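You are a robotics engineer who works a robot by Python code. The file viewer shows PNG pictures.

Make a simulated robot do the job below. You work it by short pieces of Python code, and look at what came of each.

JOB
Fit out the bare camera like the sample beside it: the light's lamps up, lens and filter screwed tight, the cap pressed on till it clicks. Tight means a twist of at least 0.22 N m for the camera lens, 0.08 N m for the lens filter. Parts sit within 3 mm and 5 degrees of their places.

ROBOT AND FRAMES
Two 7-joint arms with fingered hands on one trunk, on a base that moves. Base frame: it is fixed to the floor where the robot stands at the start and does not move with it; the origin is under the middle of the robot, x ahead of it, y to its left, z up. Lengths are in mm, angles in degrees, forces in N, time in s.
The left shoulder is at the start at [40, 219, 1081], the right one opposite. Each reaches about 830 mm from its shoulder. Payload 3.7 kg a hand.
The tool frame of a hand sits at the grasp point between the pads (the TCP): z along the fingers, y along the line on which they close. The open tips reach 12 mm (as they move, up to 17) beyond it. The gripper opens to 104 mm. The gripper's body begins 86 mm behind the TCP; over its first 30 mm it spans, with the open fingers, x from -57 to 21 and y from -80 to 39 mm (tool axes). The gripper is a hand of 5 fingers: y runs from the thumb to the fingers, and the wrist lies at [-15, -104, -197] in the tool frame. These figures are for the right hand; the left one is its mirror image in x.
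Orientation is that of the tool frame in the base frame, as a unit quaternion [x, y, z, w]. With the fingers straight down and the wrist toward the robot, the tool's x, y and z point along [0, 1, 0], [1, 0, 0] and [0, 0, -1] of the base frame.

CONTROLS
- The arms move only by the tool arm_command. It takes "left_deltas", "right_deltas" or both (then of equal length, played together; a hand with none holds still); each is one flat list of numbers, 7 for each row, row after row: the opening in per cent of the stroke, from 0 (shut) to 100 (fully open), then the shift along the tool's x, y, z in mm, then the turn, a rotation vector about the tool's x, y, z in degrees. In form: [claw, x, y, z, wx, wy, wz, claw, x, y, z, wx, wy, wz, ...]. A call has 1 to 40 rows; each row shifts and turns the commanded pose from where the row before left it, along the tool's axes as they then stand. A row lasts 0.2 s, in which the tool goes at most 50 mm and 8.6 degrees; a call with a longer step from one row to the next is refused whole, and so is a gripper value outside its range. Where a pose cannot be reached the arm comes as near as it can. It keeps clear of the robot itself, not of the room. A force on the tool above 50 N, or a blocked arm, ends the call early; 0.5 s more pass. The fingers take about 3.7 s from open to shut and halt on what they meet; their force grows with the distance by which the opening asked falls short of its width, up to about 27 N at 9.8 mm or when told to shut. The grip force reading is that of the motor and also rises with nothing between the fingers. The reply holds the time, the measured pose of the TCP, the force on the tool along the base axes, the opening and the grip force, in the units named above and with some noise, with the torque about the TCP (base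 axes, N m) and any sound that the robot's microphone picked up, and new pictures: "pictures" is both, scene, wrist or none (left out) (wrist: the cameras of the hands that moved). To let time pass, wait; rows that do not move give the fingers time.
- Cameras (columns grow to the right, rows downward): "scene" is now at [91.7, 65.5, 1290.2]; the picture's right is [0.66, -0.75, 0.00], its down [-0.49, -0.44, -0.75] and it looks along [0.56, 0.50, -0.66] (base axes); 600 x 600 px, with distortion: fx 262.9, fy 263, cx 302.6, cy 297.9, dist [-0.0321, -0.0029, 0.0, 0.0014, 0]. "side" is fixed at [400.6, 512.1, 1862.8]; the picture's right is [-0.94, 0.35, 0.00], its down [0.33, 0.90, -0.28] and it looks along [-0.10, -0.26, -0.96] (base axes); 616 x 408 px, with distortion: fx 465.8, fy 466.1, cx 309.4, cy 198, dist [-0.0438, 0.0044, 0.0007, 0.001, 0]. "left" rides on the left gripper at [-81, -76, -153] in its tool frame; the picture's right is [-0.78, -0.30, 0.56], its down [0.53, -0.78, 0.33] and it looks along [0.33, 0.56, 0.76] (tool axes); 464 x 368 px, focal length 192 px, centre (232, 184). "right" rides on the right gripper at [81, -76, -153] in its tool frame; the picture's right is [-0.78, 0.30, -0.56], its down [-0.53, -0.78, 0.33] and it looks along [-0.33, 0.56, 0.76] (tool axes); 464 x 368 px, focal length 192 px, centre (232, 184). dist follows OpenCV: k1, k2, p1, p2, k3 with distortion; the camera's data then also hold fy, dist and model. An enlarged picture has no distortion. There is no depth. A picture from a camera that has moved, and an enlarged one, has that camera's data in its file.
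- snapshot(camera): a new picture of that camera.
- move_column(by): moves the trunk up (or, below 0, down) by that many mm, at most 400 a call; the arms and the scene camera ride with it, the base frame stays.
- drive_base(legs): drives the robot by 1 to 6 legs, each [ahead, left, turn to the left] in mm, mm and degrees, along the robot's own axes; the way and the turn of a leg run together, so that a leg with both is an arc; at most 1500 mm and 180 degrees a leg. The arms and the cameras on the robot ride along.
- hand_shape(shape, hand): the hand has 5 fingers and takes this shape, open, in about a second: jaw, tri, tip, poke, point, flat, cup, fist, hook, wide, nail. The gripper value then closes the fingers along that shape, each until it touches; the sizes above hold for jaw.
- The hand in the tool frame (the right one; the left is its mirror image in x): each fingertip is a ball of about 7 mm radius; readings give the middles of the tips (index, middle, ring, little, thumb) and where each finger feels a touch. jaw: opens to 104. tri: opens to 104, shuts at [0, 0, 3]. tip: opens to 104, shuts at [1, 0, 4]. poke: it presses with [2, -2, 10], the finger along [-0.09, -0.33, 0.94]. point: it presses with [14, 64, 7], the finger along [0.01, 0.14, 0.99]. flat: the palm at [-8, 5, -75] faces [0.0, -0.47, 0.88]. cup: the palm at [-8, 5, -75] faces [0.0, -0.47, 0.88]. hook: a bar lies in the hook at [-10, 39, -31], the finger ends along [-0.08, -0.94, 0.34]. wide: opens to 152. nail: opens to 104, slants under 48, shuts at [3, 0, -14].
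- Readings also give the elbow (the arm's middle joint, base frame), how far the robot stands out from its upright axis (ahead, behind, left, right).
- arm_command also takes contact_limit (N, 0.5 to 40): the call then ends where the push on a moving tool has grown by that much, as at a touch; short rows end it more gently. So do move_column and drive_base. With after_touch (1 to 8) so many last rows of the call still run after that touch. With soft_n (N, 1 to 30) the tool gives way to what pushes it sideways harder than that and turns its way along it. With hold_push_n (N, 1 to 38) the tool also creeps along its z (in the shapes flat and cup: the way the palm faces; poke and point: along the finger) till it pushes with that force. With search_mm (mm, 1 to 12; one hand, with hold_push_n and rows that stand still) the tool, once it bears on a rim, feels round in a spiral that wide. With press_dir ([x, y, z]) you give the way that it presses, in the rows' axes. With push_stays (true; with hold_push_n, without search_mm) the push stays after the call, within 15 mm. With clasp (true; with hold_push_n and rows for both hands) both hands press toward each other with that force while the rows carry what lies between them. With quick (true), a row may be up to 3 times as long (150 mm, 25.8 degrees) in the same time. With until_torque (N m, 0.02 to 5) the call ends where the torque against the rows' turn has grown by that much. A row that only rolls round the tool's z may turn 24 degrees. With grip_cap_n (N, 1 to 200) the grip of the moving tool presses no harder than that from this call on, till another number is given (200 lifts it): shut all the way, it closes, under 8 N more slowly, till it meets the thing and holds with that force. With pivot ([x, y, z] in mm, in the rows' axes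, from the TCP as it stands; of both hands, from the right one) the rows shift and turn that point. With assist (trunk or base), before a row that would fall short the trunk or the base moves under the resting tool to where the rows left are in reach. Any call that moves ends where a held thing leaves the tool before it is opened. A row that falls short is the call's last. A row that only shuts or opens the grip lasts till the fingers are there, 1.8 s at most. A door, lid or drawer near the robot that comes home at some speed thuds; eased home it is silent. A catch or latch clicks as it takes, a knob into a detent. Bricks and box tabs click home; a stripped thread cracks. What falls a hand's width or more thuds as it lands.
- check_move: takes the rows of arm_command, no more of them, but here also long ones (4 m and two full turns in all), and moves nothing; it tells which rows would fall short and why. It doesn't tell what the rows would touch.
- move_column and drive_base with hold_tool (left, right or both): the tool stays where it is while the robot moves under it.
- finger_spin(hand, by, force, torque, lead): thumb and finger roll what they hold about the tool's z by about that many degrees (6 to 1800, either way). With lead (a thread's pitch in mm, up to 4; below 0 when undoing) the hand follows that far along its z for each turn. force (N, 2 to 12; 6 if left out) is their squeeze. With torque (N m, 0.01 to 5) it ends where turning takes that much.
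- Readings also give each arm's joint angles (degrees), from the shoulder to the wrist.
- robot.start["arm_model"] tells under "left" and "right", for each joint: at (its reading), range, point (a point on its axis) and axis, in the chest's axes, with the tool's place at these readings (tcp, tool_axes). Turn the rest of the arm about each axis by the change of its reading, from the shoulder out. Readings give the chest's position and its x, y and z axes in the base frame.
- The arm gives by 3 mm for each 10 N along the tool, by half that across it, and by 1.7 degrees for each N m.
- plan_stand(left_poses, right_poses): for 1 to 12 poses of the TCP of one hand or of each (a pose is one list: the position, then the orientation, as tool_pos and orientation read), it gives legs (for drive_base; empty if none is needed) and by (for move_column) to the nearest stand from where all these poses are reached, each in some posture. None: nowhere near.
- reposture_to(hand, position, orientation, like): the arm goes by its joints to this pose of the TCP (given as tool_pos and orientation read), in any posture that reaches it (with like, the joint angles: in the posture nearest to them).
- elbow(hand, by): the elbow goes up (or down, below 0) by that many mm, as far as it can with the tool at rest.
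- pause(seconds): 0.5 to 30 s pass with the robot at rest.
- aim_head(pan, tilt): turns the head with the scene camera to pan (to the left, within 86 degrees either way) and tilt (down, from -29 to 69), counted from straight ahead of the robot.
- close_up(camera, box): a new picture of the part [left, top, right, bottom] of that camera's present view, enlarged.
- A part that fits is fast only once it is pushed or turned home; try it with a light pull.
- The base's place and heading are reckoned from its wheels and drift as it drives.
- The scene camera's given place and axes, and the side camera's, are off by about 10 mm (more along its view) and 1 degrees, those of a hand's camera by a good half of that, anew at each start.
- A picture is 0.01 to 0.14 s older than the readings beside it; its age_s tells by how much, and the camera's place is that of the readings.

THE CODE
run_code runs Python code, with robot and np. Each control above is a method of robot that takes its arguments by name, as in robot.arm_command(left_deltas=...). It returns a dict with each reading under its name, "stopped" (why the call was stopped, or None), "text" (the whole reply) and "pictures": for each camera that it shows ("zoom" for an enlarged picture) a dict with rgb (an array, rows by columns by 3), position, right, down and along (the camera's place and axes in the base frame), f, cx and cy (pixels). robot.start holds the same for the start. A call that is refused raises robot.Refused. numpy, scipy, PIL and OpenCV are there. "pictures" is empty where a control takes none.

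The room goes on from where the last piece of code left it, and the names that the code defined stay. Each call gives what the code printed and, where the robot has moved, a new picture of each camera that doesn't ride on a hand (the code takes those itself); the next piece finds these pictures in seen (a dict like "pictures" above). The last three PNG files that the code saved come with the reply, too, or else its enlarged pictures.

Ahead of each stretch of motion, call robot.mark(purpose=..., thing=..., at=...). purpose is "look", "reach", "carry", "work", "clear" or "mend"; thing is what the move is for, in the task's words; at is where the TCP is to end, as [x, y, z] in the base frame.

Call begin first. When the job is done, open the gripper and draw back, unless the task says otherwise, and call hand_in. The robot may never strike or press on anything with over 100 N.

Request:
begin()

```text
The code runs in /workdir/runs/start0.
time: 0.0
left_tool_pos: [272.6, 371.1, 1180.7]
left_orientation: [0.707, 0.707, 0.0, 0.0]
left_contact_force: [0.7, 0.4, 0.3]
left_torque: [-0.01, 0.01, 0.0]
left_grip_width: 103.5
left_grasp_force: 0.1
left_shape: jaw
left_fingertips: [[-5.9, 57.8, 3.9], [10.9, 58.7, 3.9], [27.5, 60.5, -0.3], [42.6, 57.1, -19.1], [-0.4, -58.9, 2.5]]
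left_joint angles: [40.7, 119.1, 8.9, 114.6, 121.6, -88.8, 25.6]
left_elbow: [-47.6, 496.5, 1211.1]
right_tool_pos: [425.4, 5.4, 1182.2]
right_orientation: [0.707, 0.707, 0.001, 0.0]
right_contact_force: [0.1, -0.8, 0.5]
right_torque: [-0.01, 0.01, -0.01]
right_grip_width: 103.8
right_grasp_force: 0.1
right_shape: jaw
right_fingertips: [[5.8, 57.6, 3.5], [-11.6, 59.2, 4.3], [-28.4, 58.4, 0.1], [-44.0, 56.9, -18.9], [0.0, -58.9, 1.8]]
right_joint angles: [122.0, 13.7, -70.5, 90.3, -95.0, 108.2, -105.0]
right_elbow: [299.5, -275.9, 1253.8]
trunk travel left (down, up): [-319.0, 153.0]
robot x, y, heading: [-2.0, -2.2, -0.1]
stands out: [502.0, 391.0, 574.0, 342.0]
chest position: [0.6, 2.4, 1081.1]
chest axes: [[1.0, 0.0, -0.0002], [0.0, 1.0, -0.0017], [0.0002, 0.0017, 1.0]]
head pan, tilt: [41.5, 41.3]
at 0 s; pictures: scene, side
```

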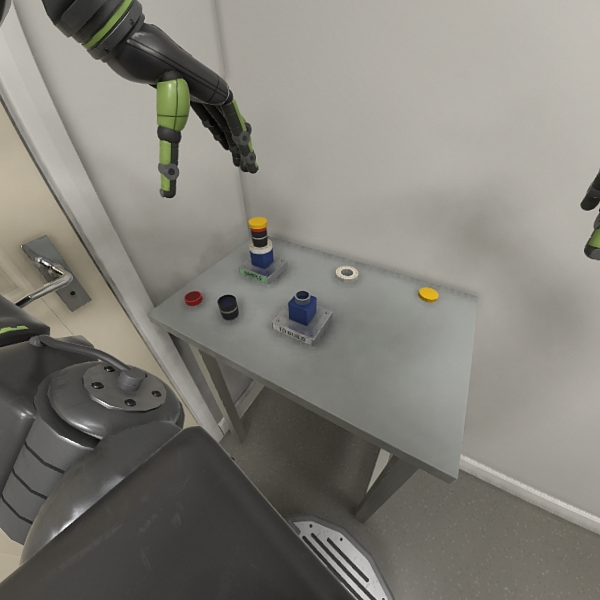

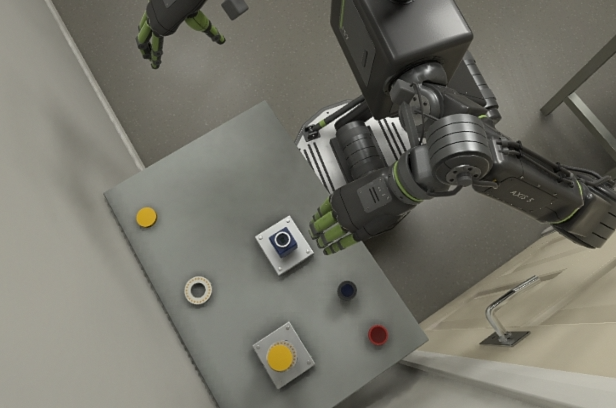

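```python
from PIL import Image
import json
print(robot.start.keys())
print(json.dumps(robot.start['arm_model'],default=lambda x:np.array(x).tolist()))
def save(p,name):
    Image.fromarray(np.asarray(p['rgb']).astype(np.uint8)).save(name)
def cu(cam,box,name):
    r=robot.close_up(camera=cam,box=box)
    p=r['pictures']['zoom']
    save(p,name)
    return p
z1=cu('scene',[230,205,300,290],'z1.png')
z2=cu('scene',[265,280,340,355],'z2.png')
z3=cu('scene',[175,275,250,335],'z3.png')
print({k:v for k,v in z1.items() if k!='rgb'}, z1['rgb'].shape)
print({k:v for k,v in robot.start['pictures']['scene'].items() if k!='rgb'})
```

```text
dict_keys(['stopped', 'text', 'time', 'left_tool_pos', 'left_orientation', 'left_contact_force', 'left_torque', 'left_grip_width', 'left_grasp_force', 'left_shape', 'left_fingertips', 'left_joint angles', 'left_elbow', 'right_tool_pos', 'right_orientation', 'right_contact_force', 'right_torque', 'right_grip_width', 'right_grasp_force', 'right_shape', 'right_fingertips', 'right_joint angles', 'right_elbow', 'trunk travel left (down, up)', 'robot x, y, heading', 'stands out', 'chest position', 'chest axes', 'head pan, tilt', 'pictures', 'arm_model'])
{"left": {"at": [40.71, 119.09, 8.89, 114.64, 121.56, -88.77, 25.61], "range": [[-66.0, 170.0], [-23.0, 147.0], [-147.0, 147.0], [2.0, 144.0], [-164.0, 164.0], [-115.0, 115.0], [-172.0, 172.0]], "point": [[39.8, 148.8, 0.9], [39.8, 217.3, 1.0], [9.6, 300.4, 36.2], [-47.7, 492.7, 133.3], [20.7, 467.3, 195.4], [166.6, 381.0, 299.8], [199.8, 381.1, 255.9]], "axis": [[0.0, -1.0, -0.0017], [0.7579, -0.0011, 0.6524], [0.3172, -0.8732, -0.37], [0.6804, 0.4813, -0.5526], [-0.7327, 0.4336, -0.5245], [-0.3451, -0.901, -0.2627], [-0.6021, -0.0022, 0.7984]], "slides": [false, false, false, false, false, false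, false], "tcp": [271.1, 366.6, 102.5], "tool_axes": [[0.0, 1.0, 0.0027], [1.0, 0.0, 0.0003], [0.0003, 0.0027, -1.0]]}, "right": {"at": [121.98, 13.74, -70.51, 90.29, -95.04, 108.19, -105.04], "range": [[-66.0, 170.0], [-23.0, 147.0], [-147.0, 147.0], [2.0, 144.0], [-164.0, 164.0], [-115.0, 115.0], [-172.0, 172.0]], "point": [[39.8, -152.5, 0.3], [39.8, -221.0, 0.2], [118.2, -243.7, 49.2], [301.4, -278.3, 171.4], [318.7, -197.1, 219.3], [320.5, -14.7, 299.0], [353.6, -14.6, 255.1]], "axis": [[0.0, -1.0, -0.0017], [0.5298, 0.0015, -0.8481], [0.8239, -0.2383, 0.5142], [-0.5666, -0.3254, 0.757], [0.009, 0.9162, 0.4006], [-0.771, 0.2614, -0.5807], [0.6021, 0.0025, -0.7984]], "slides": [false, false, false, false, false, false, false], "tcp": [425.0, 0.9, 101.9], "tool_axes": [[0.0, 1.0, 0.0032], [1.0, 0.0, 0.0004], [0.0004, 0.0032, -1.0]]}}
{'position': array([  91.7,   65.5, 1290.2]), 'right': array([ 0.663 , -0.7486,  0.0011]), 'down': array([-0.494 , -0.4387, -0.7506]), 'along': array([ 0.5624,  0.4971, -0.6607]), 'f': 1841.2, 'cx': 565.4, 'cy': 655.0, 'age_s': 0.105} (600, 600, 3)
{'position': array([  91.7,   65.5, 1290.2]), 'right': array([ 0.663 , -0.7486,  0.0011]), 'down': array([-0.494 , -0.4387, -0.7506]), 'along': array([ 0.5624,  0.4971, -0.6607]), 'f': 262.9, 'cx': 302.6, 'cy': 297.9, 'fy': 263.0, 'dist': array([-0.0321, -0.0029,  0.    ,  0.0014,  0.    ]), 'model': 'radial', 'age_s': 0.105}
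at 0 s; pictures: z1.png, z2.png, z3.png
```

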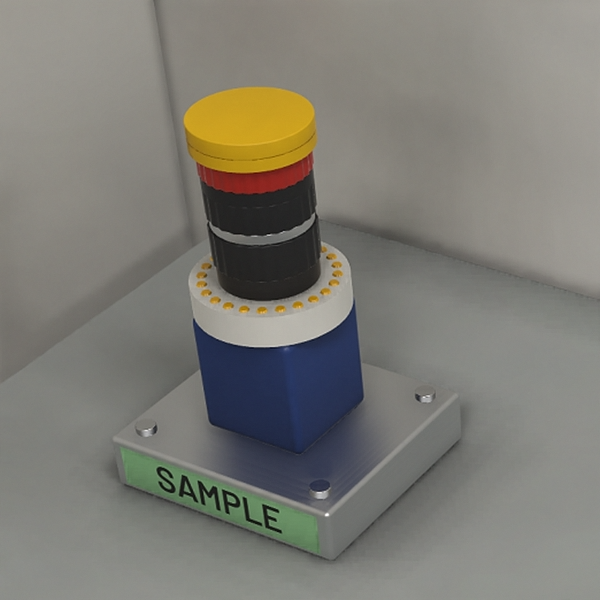

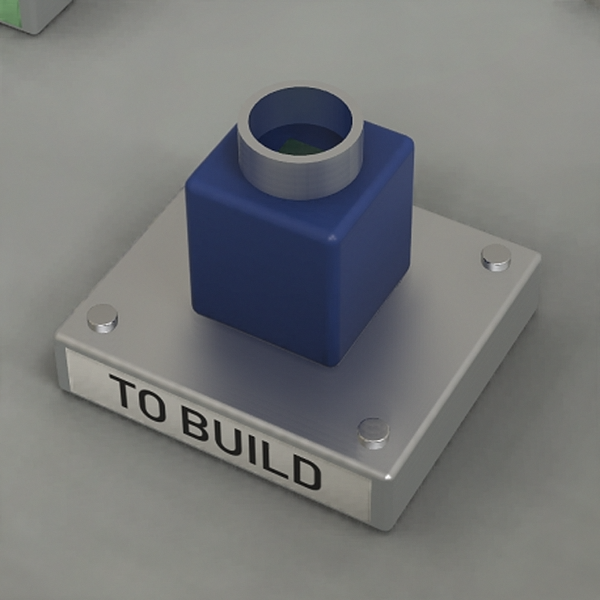

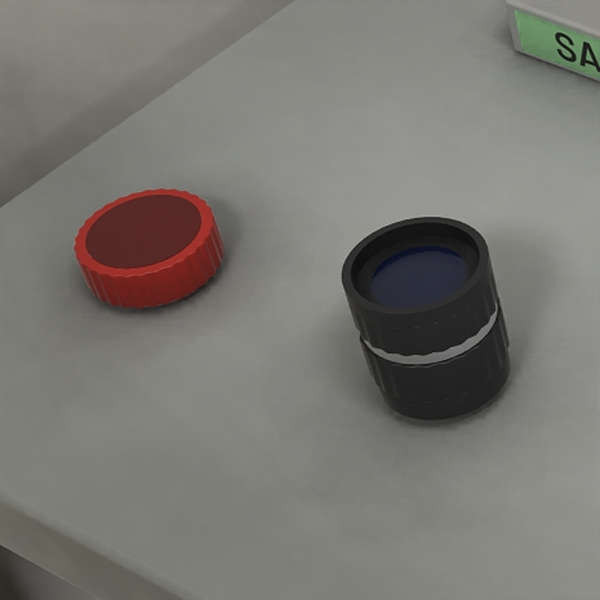

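```python
z4=cu('scene',[325,250,370,295],'z4.png')
z5=cu('scene',[405,272,450,317],'z5.png')
s1=cu('side',[110,180,410,408],'s1.png')
```

```text
at 0 s; pictures: z4.png, z5.png, s1.png
```

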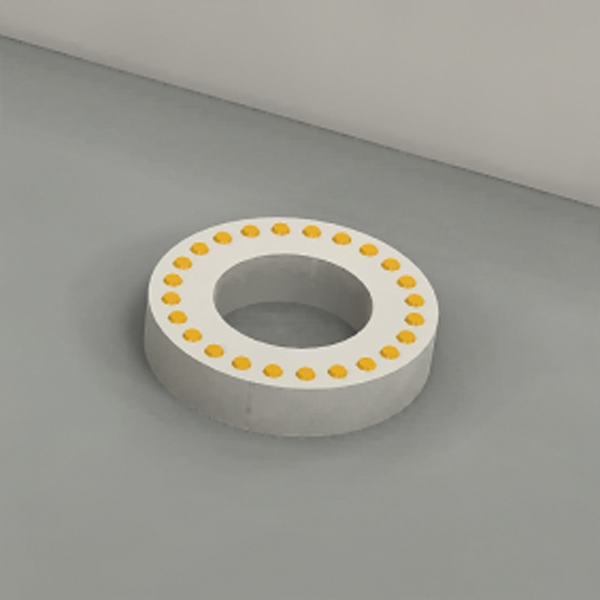

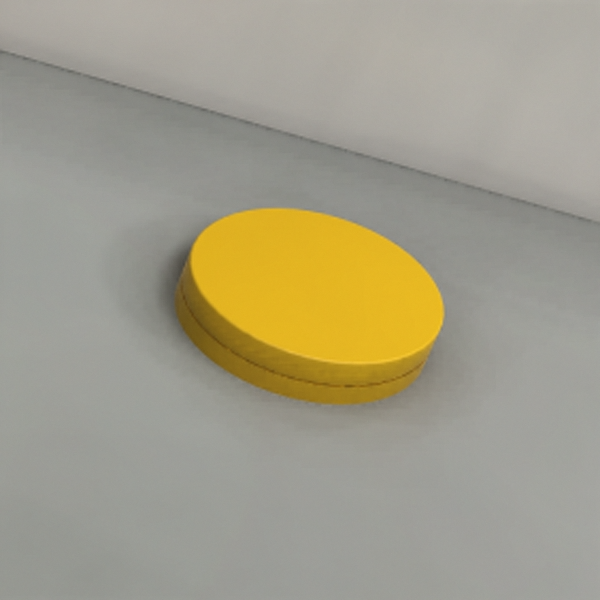

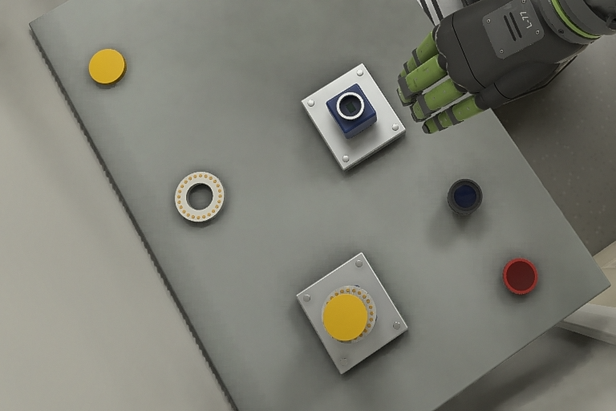

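```python
s2=cu('side',[234,210,334,280],'s2.png')
s3=cu('side',[230,315,340,393],'s3.png')
s4=cu('side',[310,275,420,353],'s4.png')
for p in (s2,s3,s4): print({k:v for k,v in p.items() if k!='rgb'}, p['rgb'].shape)
```

```text
{'position': array([ 400.6,  512.1, 1862.8]), 'right': array([-0.9385,  0.3454,  0.    ]), 'down': array([ 0.3316,  0.901 , -0.2796]), 'along': array([-0.0966, -0.2624, -0.9601]), 'f': 2728.7, 'cx': 457.2, 'cy': -70.5, 'age_s': 0.073} (411, 616, 3)
{'position': array([ 400.6,  512.1, 1862.8]), 'right': array([-0.9385,  0.3454,  0.    ]), 'down': array([ 0.3316,  0.901 , -0.2796]), 'along': array([-0.0966, -0.2624, -0.9601]), 'f': 2411.9, 'cx': 436.0, 'cy': -606.8, 'age_s': 0.073} (411, 616, 3)
{'position': array([ 400.6,  512.1, 1862.8]), 'right': array([-0.9385,  0.3454,  0.    ]), 'down': array([ 0.3316,  0.901 , -0.2796]), 'along': array([-0.0966, -0.2624, -0.9601]), 'f': 2427.5, 'cx': 16.8, 'cy': -401.5, 'age_s': 0.073} (411, 616, 3)
at 0 s; pictures: s2.png, s3.png, s4.png
```

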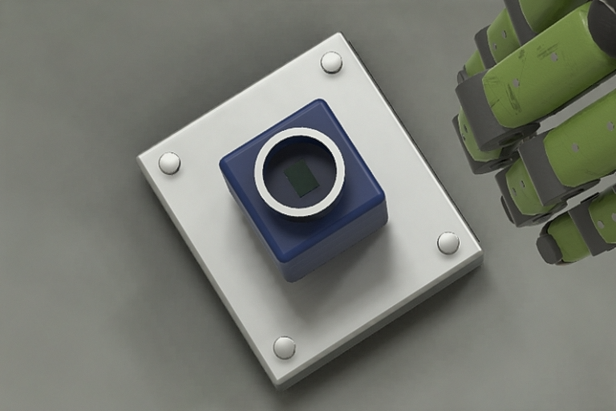

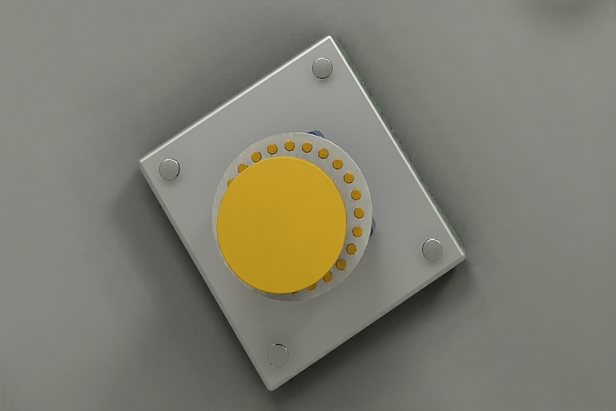

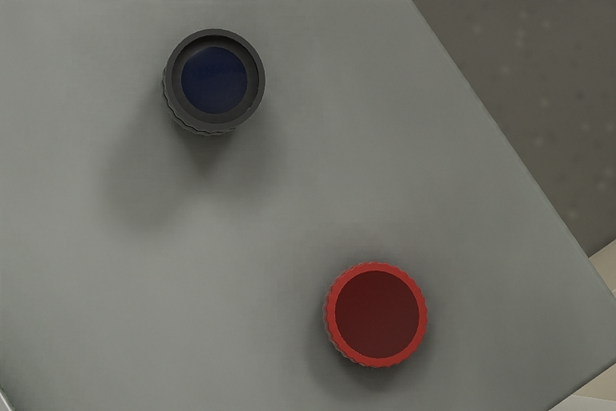

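```python
s5=cu('side',[120,195,240,315],'s5.png')
L0=robot.snapshot(camera='left')['pictures']['left']; save(L0,'L0.png')
R0=robot.snapshot(camera='right')['pictures']['right']; save(R0,'R0.png')
for p in (s5,L0,R0): print({k:v for k,v in p.items() if k!='rgb'}, p['rgb'].shape)
```

```text
{'position': array([ 400.6,  512.1, 1862.8]), 'right': array([-0.9385,  0.3454,  0.    ]), 'down': array([ 0.3316,  0.901 , -0.2796]), 'along': array([-0.0966, -0.2624, -0.9601]), 'f': 1578.5, 'cx': 750.2, 'cy': 10.3, 'age_s': 0.073} (411, 616, 3)
{'position': array([ 195.6,  289.8, 1334.7]), 'right': array([-0.2963, -0.7759, -0.5569]), 'down': array([-0.777 ,  0.5349, -0.3318]), 'along': array([ 0.5554,  0.3344, -0.7613]), 'f': 192.5, 'cx': 232.0, 'cy': 184.0, 'age_s': 0.093} (368, 464, 3)
{'position': array([ 349.7,   86.3, 1334.7]), 'right': array([ 0.2967, -0.7757,  0.5571]), 'down': array([-0.7767, -0.5355, -0.3319]), 'along': array([ 0.5557, -0.3342, -0.7613]), 'f': 192.5, 'cx': 232.0, 'cy': 184.0, 'age_s': 0.082} (368, 464, 3)
at 0 s; pictures: s5.png, L0.png, R0.png
```

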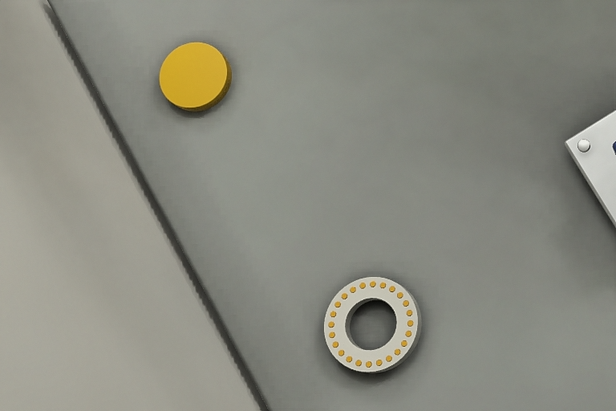

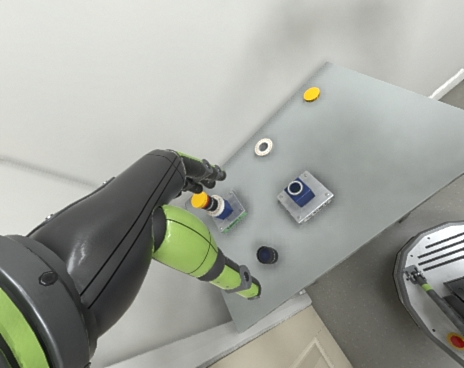

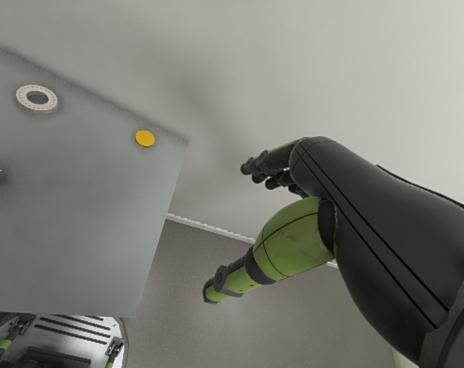

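```python
import cv2
from scipy.spatial.transform import Rotation as Rot
def ray(p,u,v):
    if 'dist' in p:
        K=np.array([[p['f'],0,p['cx']],[0,p.get('fy',p['f']),p['cy']],[0,0,1]])
        x,y=cv2.undistortPoints(np.array([[[u,v]]],float),K,np.array(p['dist'])).ravel()
    else:
        x=(u-p['cx'])/p['f']; y=(v-p['cy'])/p['f']
    d=x*np.array(p['right'])+y*np.array(p['down'])+np.array(p['along'])
    return np.array(p['position'],float), d/np.linalg.norm(d)
def tri(*obs):
    A=np.zeros((3,3));b=np.zeros(3);rs=[ray(*o) for o in obs]
    for o,d in rs:
        M=np.eye(3)-np.outer(d,d);A+=M;b+=M@o
    X=np.linalg.solve(A,b)
    return X.round(1),[round(float(np.linalg.norm(np.cross(X-o,d))),1) for o,d in rs]
def proj(p,X):
    d=np.atleast_2d(np.array(X,float))-p['position']
    z=d@p['along']
    x=d@p['right']/z;y=d@p['down']/z
    if 'dist' in p:
        k1,k2,p1,p2,k3=p['dist'];r2=x*x+y*y;f=1+k1*r2+k2*r2*r2+k3*r2**3
        x,y=x*f+2*p1*x*y+p2*(r2+2*x*x),y*f+p1*(r2+2*y*y)+2*p2*x*y
    return np.stack([p['cx']+p['f']*x,p['cy']+p.get('fy',p['f'])*y],-1)
def onz(p,u,v,z):
    o,d=ray(p,u,v);return (o+d*(z-o[2])/d[2])
print('mount',tri((z2,300,121),(s2,300,172)))
print('sample cap',tri((z1,250,117),(s3,282,224)))
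print('lens',tri((z3,416,265),(s4,216,77)))
print('filter',tri((z3,145,233),(s4,377,314)))
print('ring',tri((z4,293,301),(s5,371,324)))
print('cap',tri((z5,317,285),(s5,193,75)))
l1=cu('left',[270,160,345,235],'l1.png')
l2=cu('left',[240,70,340,170],'l2.png')
l3=cu('left',[185,180,290,275],'l3.png')
```

```text
mount (array([387.6, 325.7, 950.9]), [1.3, 1.3])
sample cap (array([ 461.8,  533.6, 1015.5]), [1.2, 1.2])
lens (array([297.8, 460.6, 916.5]), [2.2, 2.2])
filter (array([269.3, 564. , 886.7]), [2.2, 2.2])
ring (array([588.9, 351. , 884.4]), [1.1, 1.1])
cap (array([653.1, 158.1, 880.5]), [2.9, 2.9])
at 0 s; pictures: l1.png, l2.png, l3.png
```

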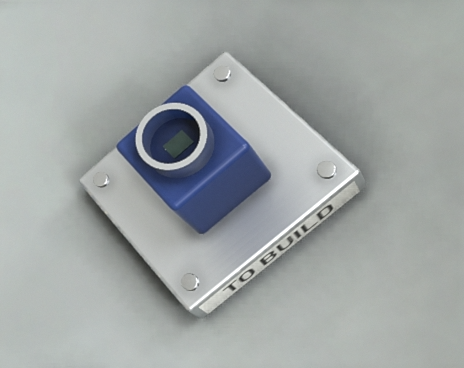

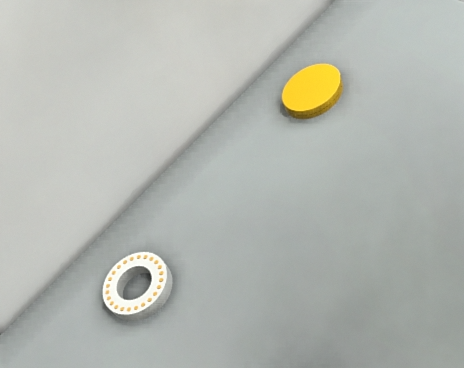

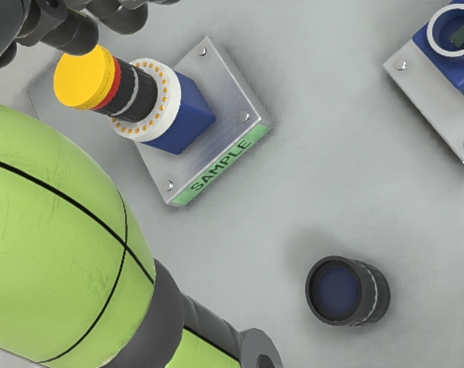

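```python
r1=cu('right',[0,60,80,135],'r1.png')
r2=cu('right',[120,110,200,175],'r2.png')
z6=cu('scene',[140,200,490,490],'z6.png')
```

```text
at 0 s; pictures: r1.png, r2.png, z6.png
```

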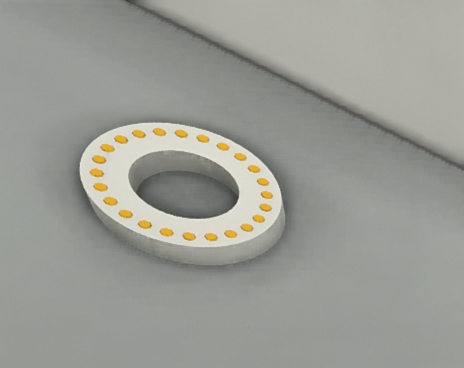

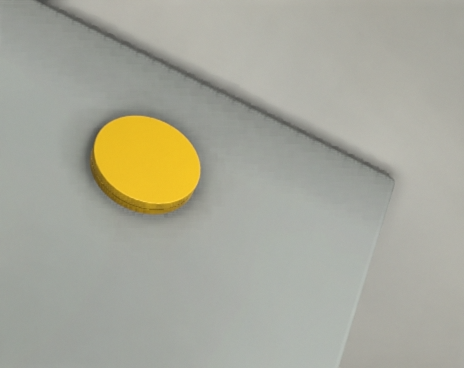

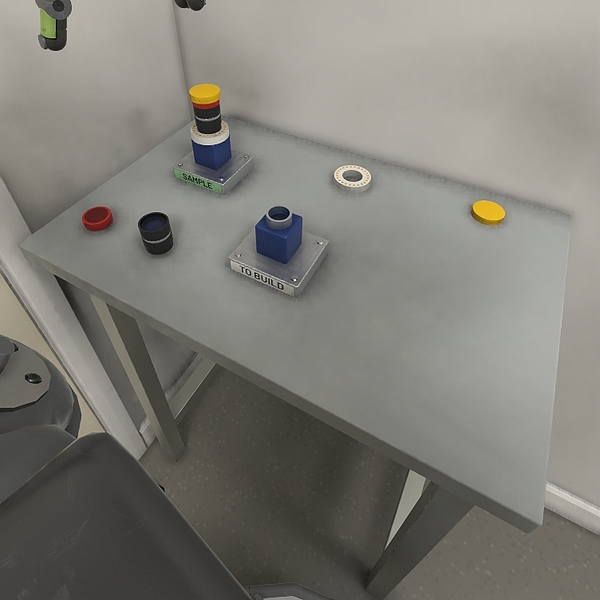

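```python
from scipy.optimize import least_squares
S0=robot.start['pictures']['side']; C0=robot.start['pictures']['scene']
obs={
'mount':[('C',z2,300,121),('S',s2,300,172),('L',l1,171.5,136.5)],
'scap':[('C',z1,250,117),('S',s3,282,224)],
'lens':[('C',z3,416,265),('S',s4,216,77),('L',l3,334,291)],
'filter':[('C',z3,145,233),('S',s4,377,314)],
'ring':[('C',z4,293,301),('S',s5,371,324),('L',l2,134.5,283),('R',r1,183,184)],
'cap':[('C',z5,317,285),('S',s5,193,75),('L',l2,311,87),('R',r2,147,159.5)],
'bA':[('C',z2,102,315),('S',s2,448,242),('L',l1,189,281)],
'bB':[('C',z2,373,429),('S',s2,332,62),('L',l1,326,169)],
'bC':[('C',z2,496,254),('S',s2,169,162),('L',l1,222,73)],
'bD':[('S',s2,284,347),('L',l1,101,179)],
'sA':[('C',z1,146,427),('S',s3,432,249),('L',l3,169,185)],
'sB':[('C',z1,320,486),('S',s3,322,67),('L',l3,245,117)],
'sC':[('C',z1,426,392),('S',s3,169,168),('L',l3,203,51)],
'tBR':[('C',z6,571,216),('S',s1,28,22),('R',r2,394,179)],
'tFL':[('C',z6,20,244),('S',s1,611,285)],
'tFR':[('C',z6,541,526),('S',S0,265,100)],
}
cams=['C','S','L','R'];names=list(obs)
def corr(p,d):
    q=dict(p);R=Rot.from_rotvec(d[3:],degrees=True)
    q['position']=p['position']+d[:3]
    for k in('right','down','along'):q[k]=R.apply(p[k])
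    return q
X0=np.array([tri(*[o[1:] for o in obs[n]])[0] for n in names])
def res(x):
    D=x[:24].reshape(4,6);X=x[24:].reshape(-1,3);r=[]
    for i,n in enumerate(names):
        for c,p,u,v in obs[n]:
            r+=list((proj(corr(p,D[cams.index(c)]),X[i])[0]-[u,v])/1.2)
    for i,s in enumerate([1,1,.55,.55]):
        r+=list(D[i,:3]/(7*s))+list(D[i,3:]/(0.7*s))
    zb=X[[names.index(n) for n in('bA','bB','bC','bD','sA','sB','sC')],2]
    r+=list((zb-zb.mean())/0.2)
    zb=X[[names.index(n) for n in('tBR','tFL','tFR')],2]
    r+=list((zb-zb.mean())/1)
    return np.array(r)
sol=least_squares(res,np.r_[np.zeros(24),X0.ravel()])
D=sol.x[:24].reshape(4,6);X=sol.x[24:].reshape(-1,3)
cov=np.linalg.inv(sol.jac.T@sol.jac);sd=np.sqrt(np.diag(cov))
np.set_printoptions(precision=2,suppress=True,linewidth=150)
print(D,sol.cost)
P=dict(zip(names,X))
for i,n in enumerate(names):print(n,X[i],sd[24+3*i:27+3*i])
DC=dict(zip(cams,D))
```

```text
[[ 0.89  3.17 -2.38  0.13  0.69 -0.22]
 [-5.01  0.1   2.71 -0.02  0.15 -0.72]
 [-0.63 -2.54  6.2  -0.2  -0.3   0.29]
 [ 1.88  1.55 -6.3   0.01  0.21 -0.16]] 11.833469744313504
mount [378.6  324.25 952.14] [3.16 3.02 5.41]
scap [ 456.22  531.93 1012.65] [3.66 4.26 4.88]
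lens [291.38 460.48 917.18] [3.07 3.81 5.77]
filter [263.89 564.54 886.83] [3.26 4.68 6.11]
ring [579.34 348.38 883.14] [4.66 3.41 6.2 ]
cap [640.44 156.18 880.29] [5.23 3.26 6.29]
bA [336.8  355.8  895.84] [3.1  3.22 6.  ]
bB [352.89 278.72 895.85] [3.13 2.95 6.  ]
bC [420.48 292.7  895.85] [3.47 3.01 6.  ]
bD [404.43 369.98 895.84] [3.41 3.31 6.  ]
sA [414.13 563.39 895.8 ] [3.66 4.7  6.  ]
sB [430.33 486.28 895.89] [3.64 4.08 6.  ]
sC [497.96 500.13 895.85] [4.1  4.23 6.  ]
tBR [719.89  63.61 870.4 ] [6.35 3.86 6.56]
tFL [169.42 611.98 870.37] [3.67 5.34 6.53]
tFR [300.04 -23.68 870.23] [3.49 4.07 6.61]
at 0 s; pictures: none, as the robot has not moved
```

```python
def rad(p,c,X,u,v):
    return round(float(np.linalg.norm(onz(corr(p,DC[c]),u,v,X[2])[:2]-X[:2])),2)
print('mount outer',[rad(s2,'S',P['mount'],*q) for q in[(255,172),(345,172),(300,127.5),(300,217)]],'inner',[rad(s2,'S',P['mount'],*q) for q in[(263,172),(337,172)]])
print('mount outer',[rad(z2,'C',P['mount'],*q) for q in[(237,121),(364,121)]],'inner',[rad(z2,'C',P['mount'],*q) for q in[(248,121),(353,121)]])
print('ring',[rad(z4,'C',P['ring'],*q) for q in[(148,298),(439,310),(213,298),(373,305)]])
print('lens',[rad(s4,'S',P['lens'],*q) for q in[(166,77),(266,77),(173,77),(259,77)]])
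print('filter',[rad(s4,'S',P['filter'],*q) for q in[(326,314),(428,314),(335,314),(419,314)]])
print('cap',[rad(s5,'S',P['cap'],*q) for q in[(159.5,75),(227,75)]],[rad(s3,'S',P['scap'],*q) for q in[(217,224),(346,224)]])
def hgt(p,c,X,r,u,v):
    # height of pixel on near side of cylinder radius r at X
    o,d=ray(corr(p,DC[c]),u,v)
    a=d[:2]@d[:2];b=2*d[:2]@(o[:2]-X[:2]);cc=np.sum((o[:2]-X[:2])**2)-r*r
    t=(-b-np.sqrt(b*b-4*a*cc))/(2*a)
    return round(float(o[2]+t*d[2]),1)
print('mount top,base',hgt(z2,'C',P['mount'],15.7,302,163),hgt(z2,'C',P['mount'],15.7,302,200))
print('ring top,base',hgt(z4,'C',P['ring'],30,295,389),hgt(z4,'C',P['ring'],30,290,436))
print('lens',[hgt(z3,'C',P['lens'],20,*q) for q in[(425,314),(434,354),(436,362),(444,400),(448,418)]])
print('filter',[hgt(z3,'C',P['filter'],20,*q) for q in[(150,274),(160,305)]])
print('cap',[hgt(z5,'C',P['cap'],22,*q) for q in[(310,360),(303,381),(298,398)]])
print('sample cap',[hgt(z1,'C',P['scap'],22,*q) for q in[(252,148),(253,160),(254,172)]])
print('sample filter/lens',[hgt(z1,'C',P['scap'],20,*q) for q in[(257,193),(262,235),(263,244),(269,300)]])
print('sample ring',[hgt(z1,'C',P['scap'],30,*q) for q in[(272,318),(275,347)]])
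```

```text
mount outer [15.28, 15.31, 15.24, 15.65] inner [12.57, 12.59]
mount outer [15.3, 15.54] inner [12.63, 12.87]
ring [28.7, 28.82, 15.76, 15.87]
lens [19.16, 19.34, 16.46, 16.65]
filter [19.74, 19.73, 16.26, 16.25]
cap [21.07, 22.24] [21.65, 21.51]
mount top,base 952.8 940.7
ring top,base 884.0 872.5
lens [917.0, 902.5, 899.5, 885.2, 878.2]
filter [887.4, 875.3]
cap [880.3, 875.3, 871.3]
sample cap [1012.3, 1008.0, 1003.8]
sample filter/lens [995.2, 979.6, 976.2, 954.5]
sample ring [953.3, 941.7]
at 0 s; pictures: none, as the robot has not moved
```

```python
w1=cu('scene',[440,420,600,560],'w1.png')
w2=cu('scene',[0,200,150,350],'w2.png')
w3=cu('side',[400,260,616,408],'w3.png')
```

```text
at 0 s; pictures: w1.png, w2.png, w3.png
```

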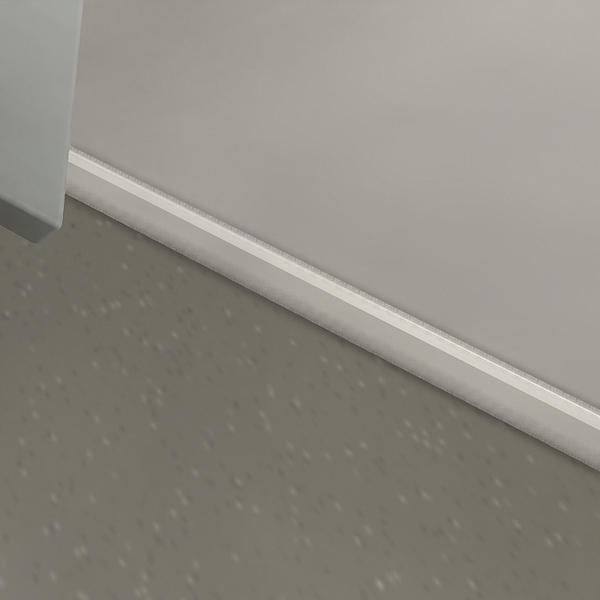

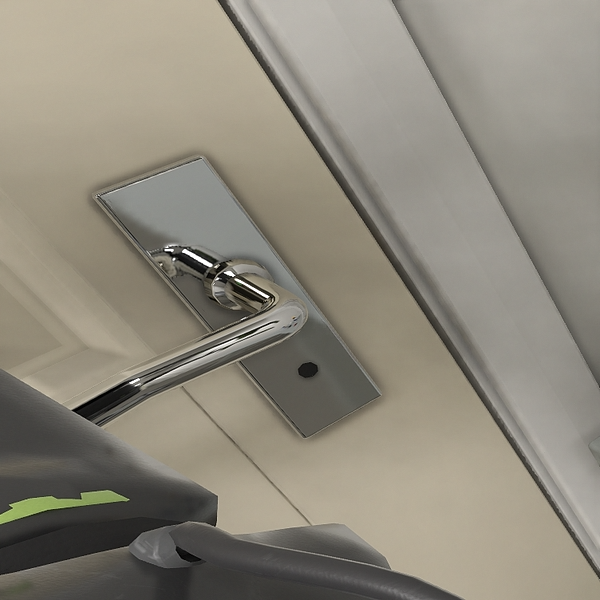

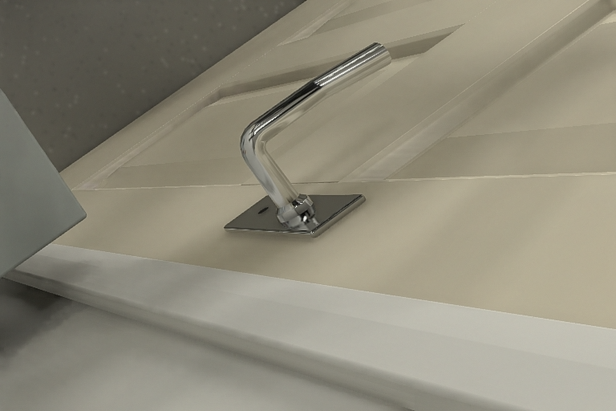

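```python
cC=lambda p:corr(p,DC['C']); cS=lambda p:corr(p,DC['S'])
nT=np.array([np.cos(np.radians(11.7)),np.sin(np.radians(11.7)),0]); tT=np.array([-nT[1],nT[0],0])
for q in[(70,194),(600,471)]:
    X=onz(cC(w1),*q,0);print('skirt foot',X,X@nT)
print('table back',P['tBR']@nT,'front',P['tFL']@nT,'left',P['tFL']@tT)
for a,b in[((203,155),(312,235)),((96,196),(363,196)),((381,396),(224,228)),((285,315),(250,138))]:
    X,e=tri((cC(w2),*a),(cS(w3),*b));print('handle',X,e,X@tT,X@nT)
for q in[(222,40),(243,190)]:
    o,d=ray(cC(C0),*q)
    for nn in(720,730,740): print('corner',nn,(o+d*(nn-o@nT)/(d@nT))@tT)
AM=robot.start['arm_model']
def fk(hand,q):
    m=AM[hand];R=np.eye(3);t=np.zeros(3);pts=[]
    for i in range(7):
        p=np.array(m['point'][i]);a=np.array(m['axis'][i]);a=a/np.linalg.norm(a)
        pts.append(R@p+t)
        Ri=Rot.from_rotvec(a*np.radians(q[i]-m['at'][i])).as_matrix()
        t=R@(p-Ri@p)+t;R=R@Ri
    return R@np.array(m['tcp'])+t,R@np.array(m['tool_axes']).T,np.array(pts)
def Rdown(yaw):
    return Rot.from_euler('z',yaw,degrees=True)*Rot.from_quat([2**-.5,2**-.5,0,0])
st=robot.start
def rows_to(p0,R0,p1,R1,claw,n):
    rows=[];dR=(R1*R0.inv()).as_rotvec();pp,RR=np.array(p0,float),R0
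    for i in range(1,n+1):
        p=np.array(p0)+(np.array(p1)-np.array(p0))*i/n;R=Rot.from_rotvec(dR*i/n)*R0
        rows+=[claw]+list(RR.inv().apply(p-pp))+list((RR.inv()*R).as_rotvec(degrees=True));pp,RR=p,R
    return [float(x) for x in rows]
r=robot.check_move(left_deltas=rows_to(st['left_tool_pos'],Rot.from_quat(st['left_orientation']),[579,348,880],Rdown(20),70,10))
print(r)
```

```text
skirt foot [ 783.27 -214.08    0.  ] 723.579316323112
skirt foot [ 890.98 -739.27    0.  ] 722.5525901613962
table back 717.8343002424675 front 289.99636426153364 left 564.9070233754818
handle [  97.7  647.8 1088.3] [0.2, 0.2] 614.5282179644486 227.03567852969528
handle [  58.4  639.1 1087.8] [0.3, 0.3] 613.9785202195502 186.78797260265824
handle [ 96.8 647.3 940.8] [0.5, 0.5] 614.2211151249585 226.05298435245743
handle [  85.6  589.9 1032.7] [0.3, 0.3] 560.2849435032622 203.44569812002985
corner 720 608.0029993538399
corner 730 617.0950093547233
corner 740 626.1870193556065
corner 720 610.5401679173219
corner 730 619.6734051794116
corner 740 628.8066424415015
{'stopped': None, 'text': 'every row is in reach\nleft fingertips at the last pose, as now bent (base frame): [[634.0, 360.0, 878.0], [629.0, 377.0, 877.0], [625.0, 393.0, 881.0], [617.0, 406.0, 900.0], [522.0, 326.0, 879.0]]', 'every row is in reach': '', 'left fingertips at the last pose, as now bent (base frame)': [[634.0, 360.0, 878.0], [629.0, 377.0, 877.0], [625.0, 393.0, 881.0], [617.0, 406.0, 900.0], [522.0, 326.0, 879.0]], 'pictures': {}}
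at 0 s; pictures: scene, side
```

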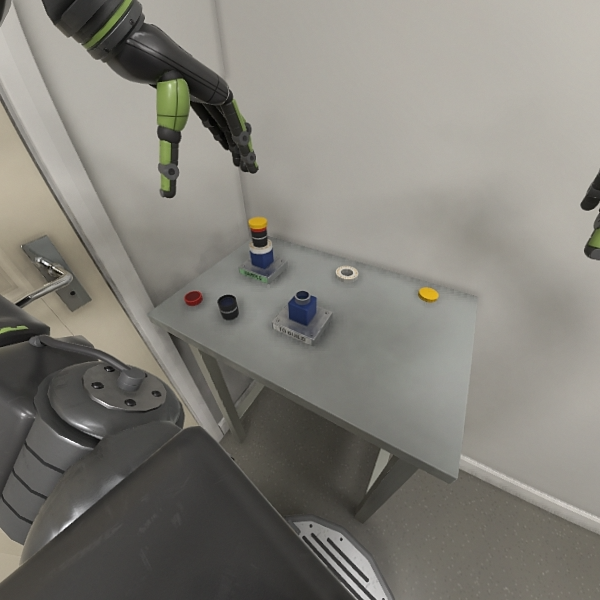

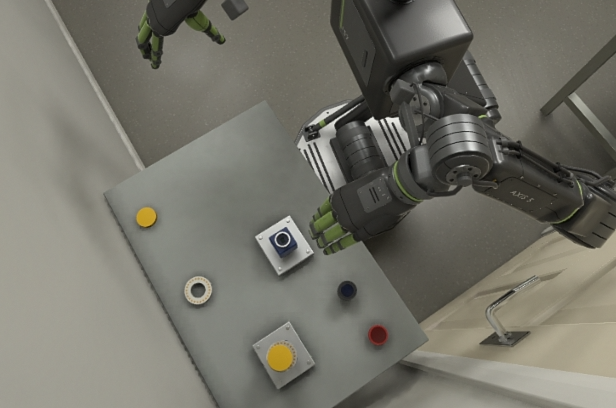

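```python
CH=np.array([0.6,2.4,1081.1])
def ik(hand,p,R,q0,ch=CH,wq=0.002,elz=None,qref=None):
    m=AM[hand];lo,hi=np.array(m['range']).T;qref=np.array(q0 if qref is None else qref,float)
    def f(q):
        x,Rm,pts=fk(hand,q)
        r=np.r_[x+ch-p,3*np.degrees(Rot.from_matrix(Rm@R.as_matrix().T).as_rotvec()),wq*(q-qref)]
        if elz is not None:r=np.r_[r,0.02*(pts[3][2]+ch[2]-elz)]
        return r
    s=least_squares(f,np.clip(q0,lo+1.1,hi-1.1),bounds=(lo+1,hi-1),max_nfev=60)
    x,Rm,pts=fk(hand,s.x)
    return s.x,np.linalg.norm(s.fun[:6]),pts[3]+ch,pts[5]+ch
np.set_printoptions(precision=1,suppress=True,linewidth=170)
q=np.array(AM['left']['at'])
prev=(np.array(st['left_tool_pos']),0)
for nm,p,yaw in[('above ring',[579,348,960],20),('ring',[579,348,881],20),('mount',[378,324,960],20),('lens',[291,460,908],40),('mount',[378,324,990],40),('m',[378,324,990],80),('m',[378,324,990],0),('m',[378,324,990],-40),('m',[378,324,990],-80),('m',[378,324,990],-120),('filter',[264,564,885],40),('m',[378,324,1005],40),('cap',[640,156,880],10)]:
    for s in np.linspace(0,1,7)[1:]:
        q,e,el,w=ik('left',prev[0]+(np.array(p)-prev[0])*s,Rdown(prev[1]+(yaw-prev[1])*s),q,wq=0.01)
    prev=(np.array(p),yaw)
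    print(nm,yaw,q,round(e,1),'elbow',el,'n,t',round(el@nT),round(el@tT))
```

```text
above ring 20 [-38.9 143.2  21.2  91.5  96.4 -40.2  63.1] 0.0 elbow [ 216.9  403.6 1272. ] n,t 294 351
ring 20 [-47.3 144.7  17.8  93.3  83.2 -32.   77.9] 0.0 elbow [ 246.1  397.5 1246.6] n,t 322 339
mount 20 [ -1.2 135.4  -0.7 137.4  77.5 -45.   87.4] 0.0 elbow [  65.1  442.1 1307.8] n,t 153 420
lens 40 [ 21.  135.  -44.6 140.2  58.7 -40.2  94.7] 0.0 elbow [ -23.1  453.4 1287.9] n,t 69 449
mount 40 [ -3.4 146.    6.2 134.5  90.4 -53.2 102.1] 0.0 elbow [  75.6  394.8 1345. ] n,t 154 371
m 80 [-19.8 146.   23.6 124.  103.3 -82.4 134. ] 0.0 elbow [ 148.2  390.  1327.9] n,t 224 352
m 0 [  9.7 107.9   5.6 132.7  86.7 -62.6  48.7] 0.0 elbow [  43.2  520.8 1183.9] n,t 148 501
m -40 [ 10.4  96.9   6.6 120.  110.6 -64.6  -9.6] 0.0 elbow [  52.6  534.3 1125.8] n,t 160 512
m -80 [-19.5 108.9  25.  103.8 141.3 -71.9 -64.3] 0.0 elbow [  94.4  516.8 1181.2] n,t 197 487
m -120 [ -37.9  121.5   35.9   91.   150.7  -91.6 -102.7] 0.0 elbow [ 160.8  483.9 1211.3] n,t 256 441
filter 40 [-33.7  48.3  65.7 124.9  50.9 -94.5  27.6] 0.0 elbow [-62.5 468.8 913.6] n,t 34 472
m 40 [-32.4 111.5  54.  133.2  79.8 -96.1  96.1] 0.0 elbow [ 120.6  508.7 1187.4] n,t 221 474
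cap 10 [-65.  146.   51.1  91.3  69.  -42.5  80.7] 42.7 elbow [ 291.9  383.9 1186. ] n,t 364 317
at 0 s; pictures: none, as the robot has not moved
```

```python
def path_rows(p0,R0,wps):
    rows=[];p,R=np.array(p0,float),R0
    for p1,R1,cl,n in wps:
        rows+=rows_to(p,R,p1,R1,cl,n);p,R=np.array(p1,float),R1
    return rows
wps=[([579,348,960],Rdown(20),70,3),([579,348,881],Rdown(20),70,1),([579,348,990],Rdown(20),70,1),([378,324,990],Rdown(20),70,2),([378,324,950],Rdown(20),70,1),([378,324,990],Rdown(20),70,1),([291,460,990],Rdown(40),70,2),([291,460,908],Rdown(40),70,1),([291,460,1010],Rdown(40),70,1),([378,324,990],Rdown(80),70,2),([378,324,990],Rdown(-80),70,4),([378,324,1030],Rdown(40),70,3),([264,564,950],Rdown(40),70,2),([264,564,885],Rdown(40),70,1),([378,324,1030],Rdown(40),70,2),([640,156,880],Rdown(10),70,3)]
print(robot.check_move(left_deltas=path_rows(st['left_tool_pos'],Rot.from_quat(st['left_orientation']),wps))['text'])
for nm,u,v in[('other table leg',545,112),('x',616,180)]: print(nm,onz(cS(S0),u,v,0))
print('table leg foot',onz(cC(C0),360,522,0), 'base edge',onz(cC(C0),310,517,200),onz(cC(C0),355,535,200),onz(cC(C0),390,598,200))
```

```text
every row is in reach
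left fingertips at the last pose, as now bent (base frame): [[697.0, 159.0, 878.0], [695.0, 176.0, 877.0], [693.0, 192.0, 881.0], [688.0, 207.0, 900.0], [581.0, 144.0, 879.0]]
other table leg [-931.     4.6    0. ]
x [-1064.9   397.9     0. ]
table leg foot [347.5  17.6   0. ] base edge [212.3 155.4 200. ] [269.7  19.4 200. ] [ 214.9 -134.2  200. ]
at 0 s; pictures: scene, side
```

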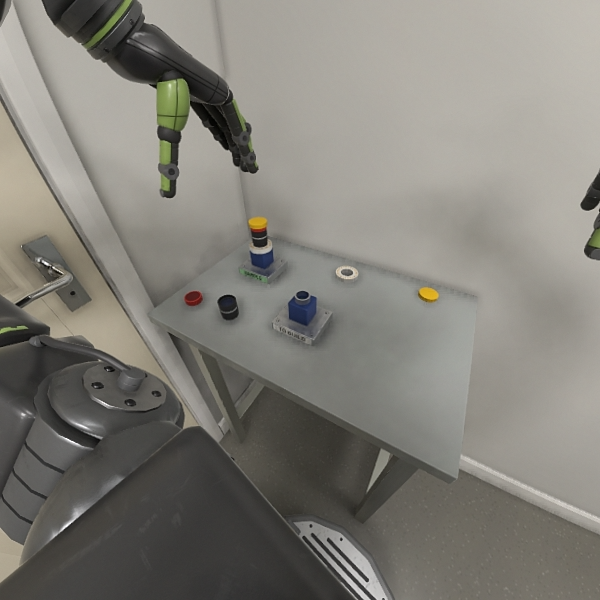

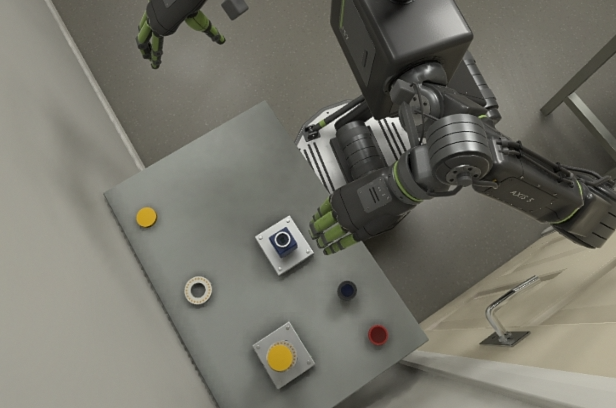

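```python
LOG=[]
def show(r,h='left'):
    global cur
    cur=r;LOG.append(r)
    R=Rot.from_quat(r[h+'_orientation']);M=R.as_matrix()
    print('t',r['time'],'stop:',r['stopped'],'| pos',r[h+'_tool_pos'],'yaw %.1f'%np.degrees(np.arctan2(M[1,1],M[0,1])),'lean',np.degrees(M[:2,2]).round(2),'F',r[h+'_contact_force'],'T',r[h+'_torque'],'w',r[h+'_grip_width'],'g',r[h+'_grasp_force'])
    print('  q',r[h+'_joint angles'],'elbow',r[h+'_elbow'],'chest',r['chest position'])
    print('  tips',r[h+'_fingertips'])
    for k,v in r.items():
        if k not in robot.start and not k.startswith('right'): print('  ',k,':',v)
robot.mark(purpose='reach',thing='ring light',at=[579,348,882])
r=robot.drive_base(legs=[[-25,-80,0]]);show(r);print(r['robot x, y, heading'])
r=robot.hand_shape(shape='tri',hand='left');show(r)
L1=robot.snapshot(camera='left')['pictures']['left'];save(L1,'L1.png')
```

```text
t 1.7 stop: None | pos [247.6, 292.4, 1181.7] yaw 0.0 lean [ 0.  -0.2] F [0.0, 0.5, -0.6] T [0.0, 0.02, 0.03] w 103.9 g 0.1
  q [40.8, 119.0, 8.8, 114.6, 121.5, -88.8, 25.6] elbow [-68.9, 416.9, 1212.7] chest [-23.7, -77.0, 1081.0]
  tips [[-5.9, 57.8, 3.9], [10.9, 58.7, 3.9], [27.5, 60.5, -0.3], [42.6, 57.1, -19.1], [-0.4, -58.9, 2.5]]
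[-24.1, -81.0, -0.0]
t 2.6 stop: None | pos [247.7, 292.9, 1181.7] yaw 0.0 lean [ 0.  -0.2] F [-0.5, -0.7, 0.5] T [-0.04, 0.02, -0.04] w 102.2 g 0.0
  q [40.7, 119.1, 8.9, 114.6, 121.6, -88.7, 25.7] elbow [-71.0, 417.9, 1212.8] chest [-25.2, -76.2, 1080.8]
  tips [[-7.6, 58.4, 3.4], [9.2, 58.7, 4.3], [25.4, -6.8, -52.2], [36.4, -9.6, -57.1], [-0.4, -58.9, 2.5]]
at 3 s; pictures: scene, side, L1.png
```

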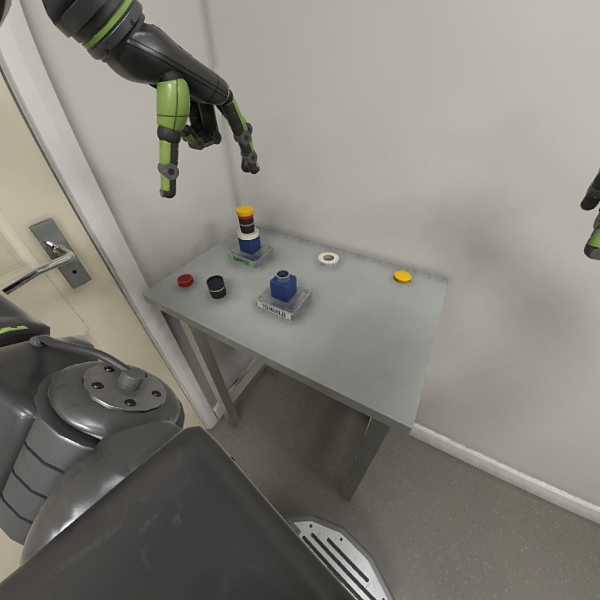

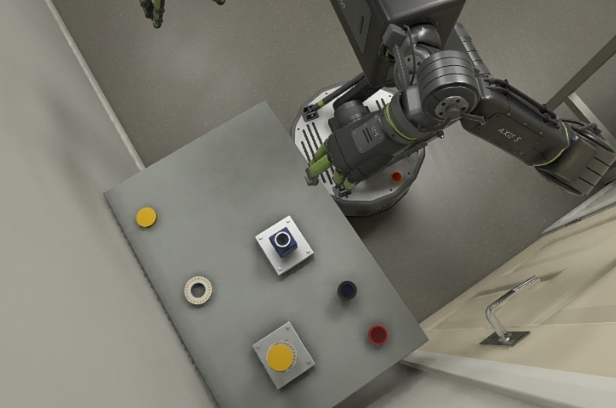

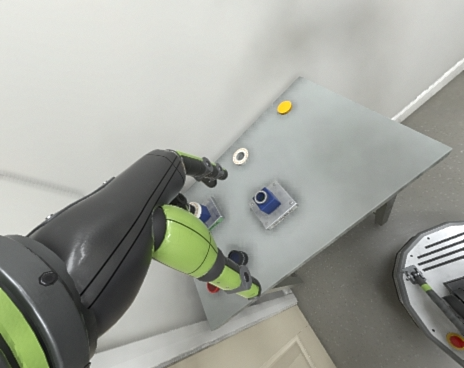

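```python
from scipy.interpolate import CubicSpline, PchipInterpolator
def zoom_at(cam,X,half,name=None,d=None):
    full=robot.snapshot(camera=cam)['pictures'][cam]
    H,W=full['rgb'].shape[:2]
    u,v=proj(full if d is None else corr(full,d),X)[0]
    dist=(np.array(X)-full['position'])@full['along']
    hh=max(half*full['f']/dist,H/14);hw=hh*W/H
    box=[max(0,u-hw),max(0,v-hh),min(W,u+hw),min(H,v+hh)]
    p=robot.close_up(camera=cam,box=[int(round(b)) for b in box])['pictures']['zoom']
    p['cam']=cam
    if name:save(p,name)
    return p
V1={n:zoom_at('scene',P[n],45,d=DC['C']) for n in('mount','ring','cap','lens','filter','scap')}
VL1={n:zoom_at('left',P[n],45,d=DC['L']) for n in('mount','ring','cap')}
def pose(r=None,h='left'):
    r=r or cur
    return np.array(r[h+'_tool_pos'],float),Rot.from_quat(r[h+'_orientation'])
def plan(pts,R1,claw,claw0=None,v=42,w=7.5,h='left',nmin=2,rot_end=1.0):
    p0,R0=pose(h=h);C=np.array([p0]+[np.array(p,float) for p in pts])
    # Bezier curve through the control points, eased at both ends
    from scipy.special import comb
    s=np.linspace(0,1,400);k=len(C)-1
    B=sum(np.outer(comb(k,i)*s**i*(1-s)**(k-i),C[i]) for i in range(k+1))
    Ls=np.r_[0,np.cumsum(np.linalg.norm(np.diff(B,axis=0),axis=1))]+s*1e-6
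    dR=(R1*R0.inv()).as_rotvec()
    n=int(max(nmin,np.ceil(1.3*Ls[-1]/v),np.ceil(1.3*np.degrees(np.linalg.norm(dR))/w/rot_end)))
    t=np.arange(1,n+1)/n;e=0.4*t+0.6*(3*t*t-2*t**3)
    rows=[];pp,RR=p0,R0
    for ei in e:
        p=np.array([np.interp(ei*Ls[-1],Ls,B[:,j]) for j in range(3)]);R=Rot.from_rotvec(dR*min(1,ei/rot_end))*R0
        c=claw if claw0 is None else claw0+(claw-claw0)*min(1,ei*1.3)
        rows+=[c]+list(RR.inv().apply(p-pp))+list((RR.inv()*R).as_rotvec(degrees=True));pp,RR=p,R
    return [float(x) for x in rows]
def go(pts,R1,claw,claw0=None,v=42,w=7.5,h='left',nmin=2,rot_end=1.0,**kw):
    rows=plan(pts,R1,claw,claw0,v,w,h,nmin,rot_end)
    c=robot.check_move(**{h+'_deltas':rows})['text']
    if 'every row is in reach' not in c:
        print(c);raise Exception('not in reach')
    r=robot.arm_command(**{h+'_deltas':rows},**kw);show(r,h);return r
r=go([[560,345,1100],[579,348,950]],Rdown(20),75)
L2=robot.snapshot(camera='left')['pictures']['left'];save(L2,'L2.png')
VL2={'ring':zoom_at('left',P['ring'],45,'a.png')}
V2=zoom_at('scene',[579,348,920],70,'b.png',DC['C'])
```

```text
t 6.5 stop: None | pos [579.0, 345.8, 951.8] yaw 19.8 lean [-0.2  0. ] F [0.5, 0.3, -0.1] T [-0.02, 0.0, 0.0] w 76.7 g 0.0
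  q [-45.0, 136.8, 24.2, 78.2, 102.3, -40.6, 45.0] elbow [195.8, 353.9, 1234.8] chest [-22.5, -75.5, 1082.2]
  tips [[-8.4, 46.7, 3.5], [8.7, 46.5, 4.5], [25.2, -6.6, -54.8], [35.6, -7.1, -61.9], [-0.2, -47.1, 2.9]]
   left joints allow a turn about the tool's z of : [70.0, -60.0]
at 7 s; pictures: scene, side, L2.png, a.png, b.png
```

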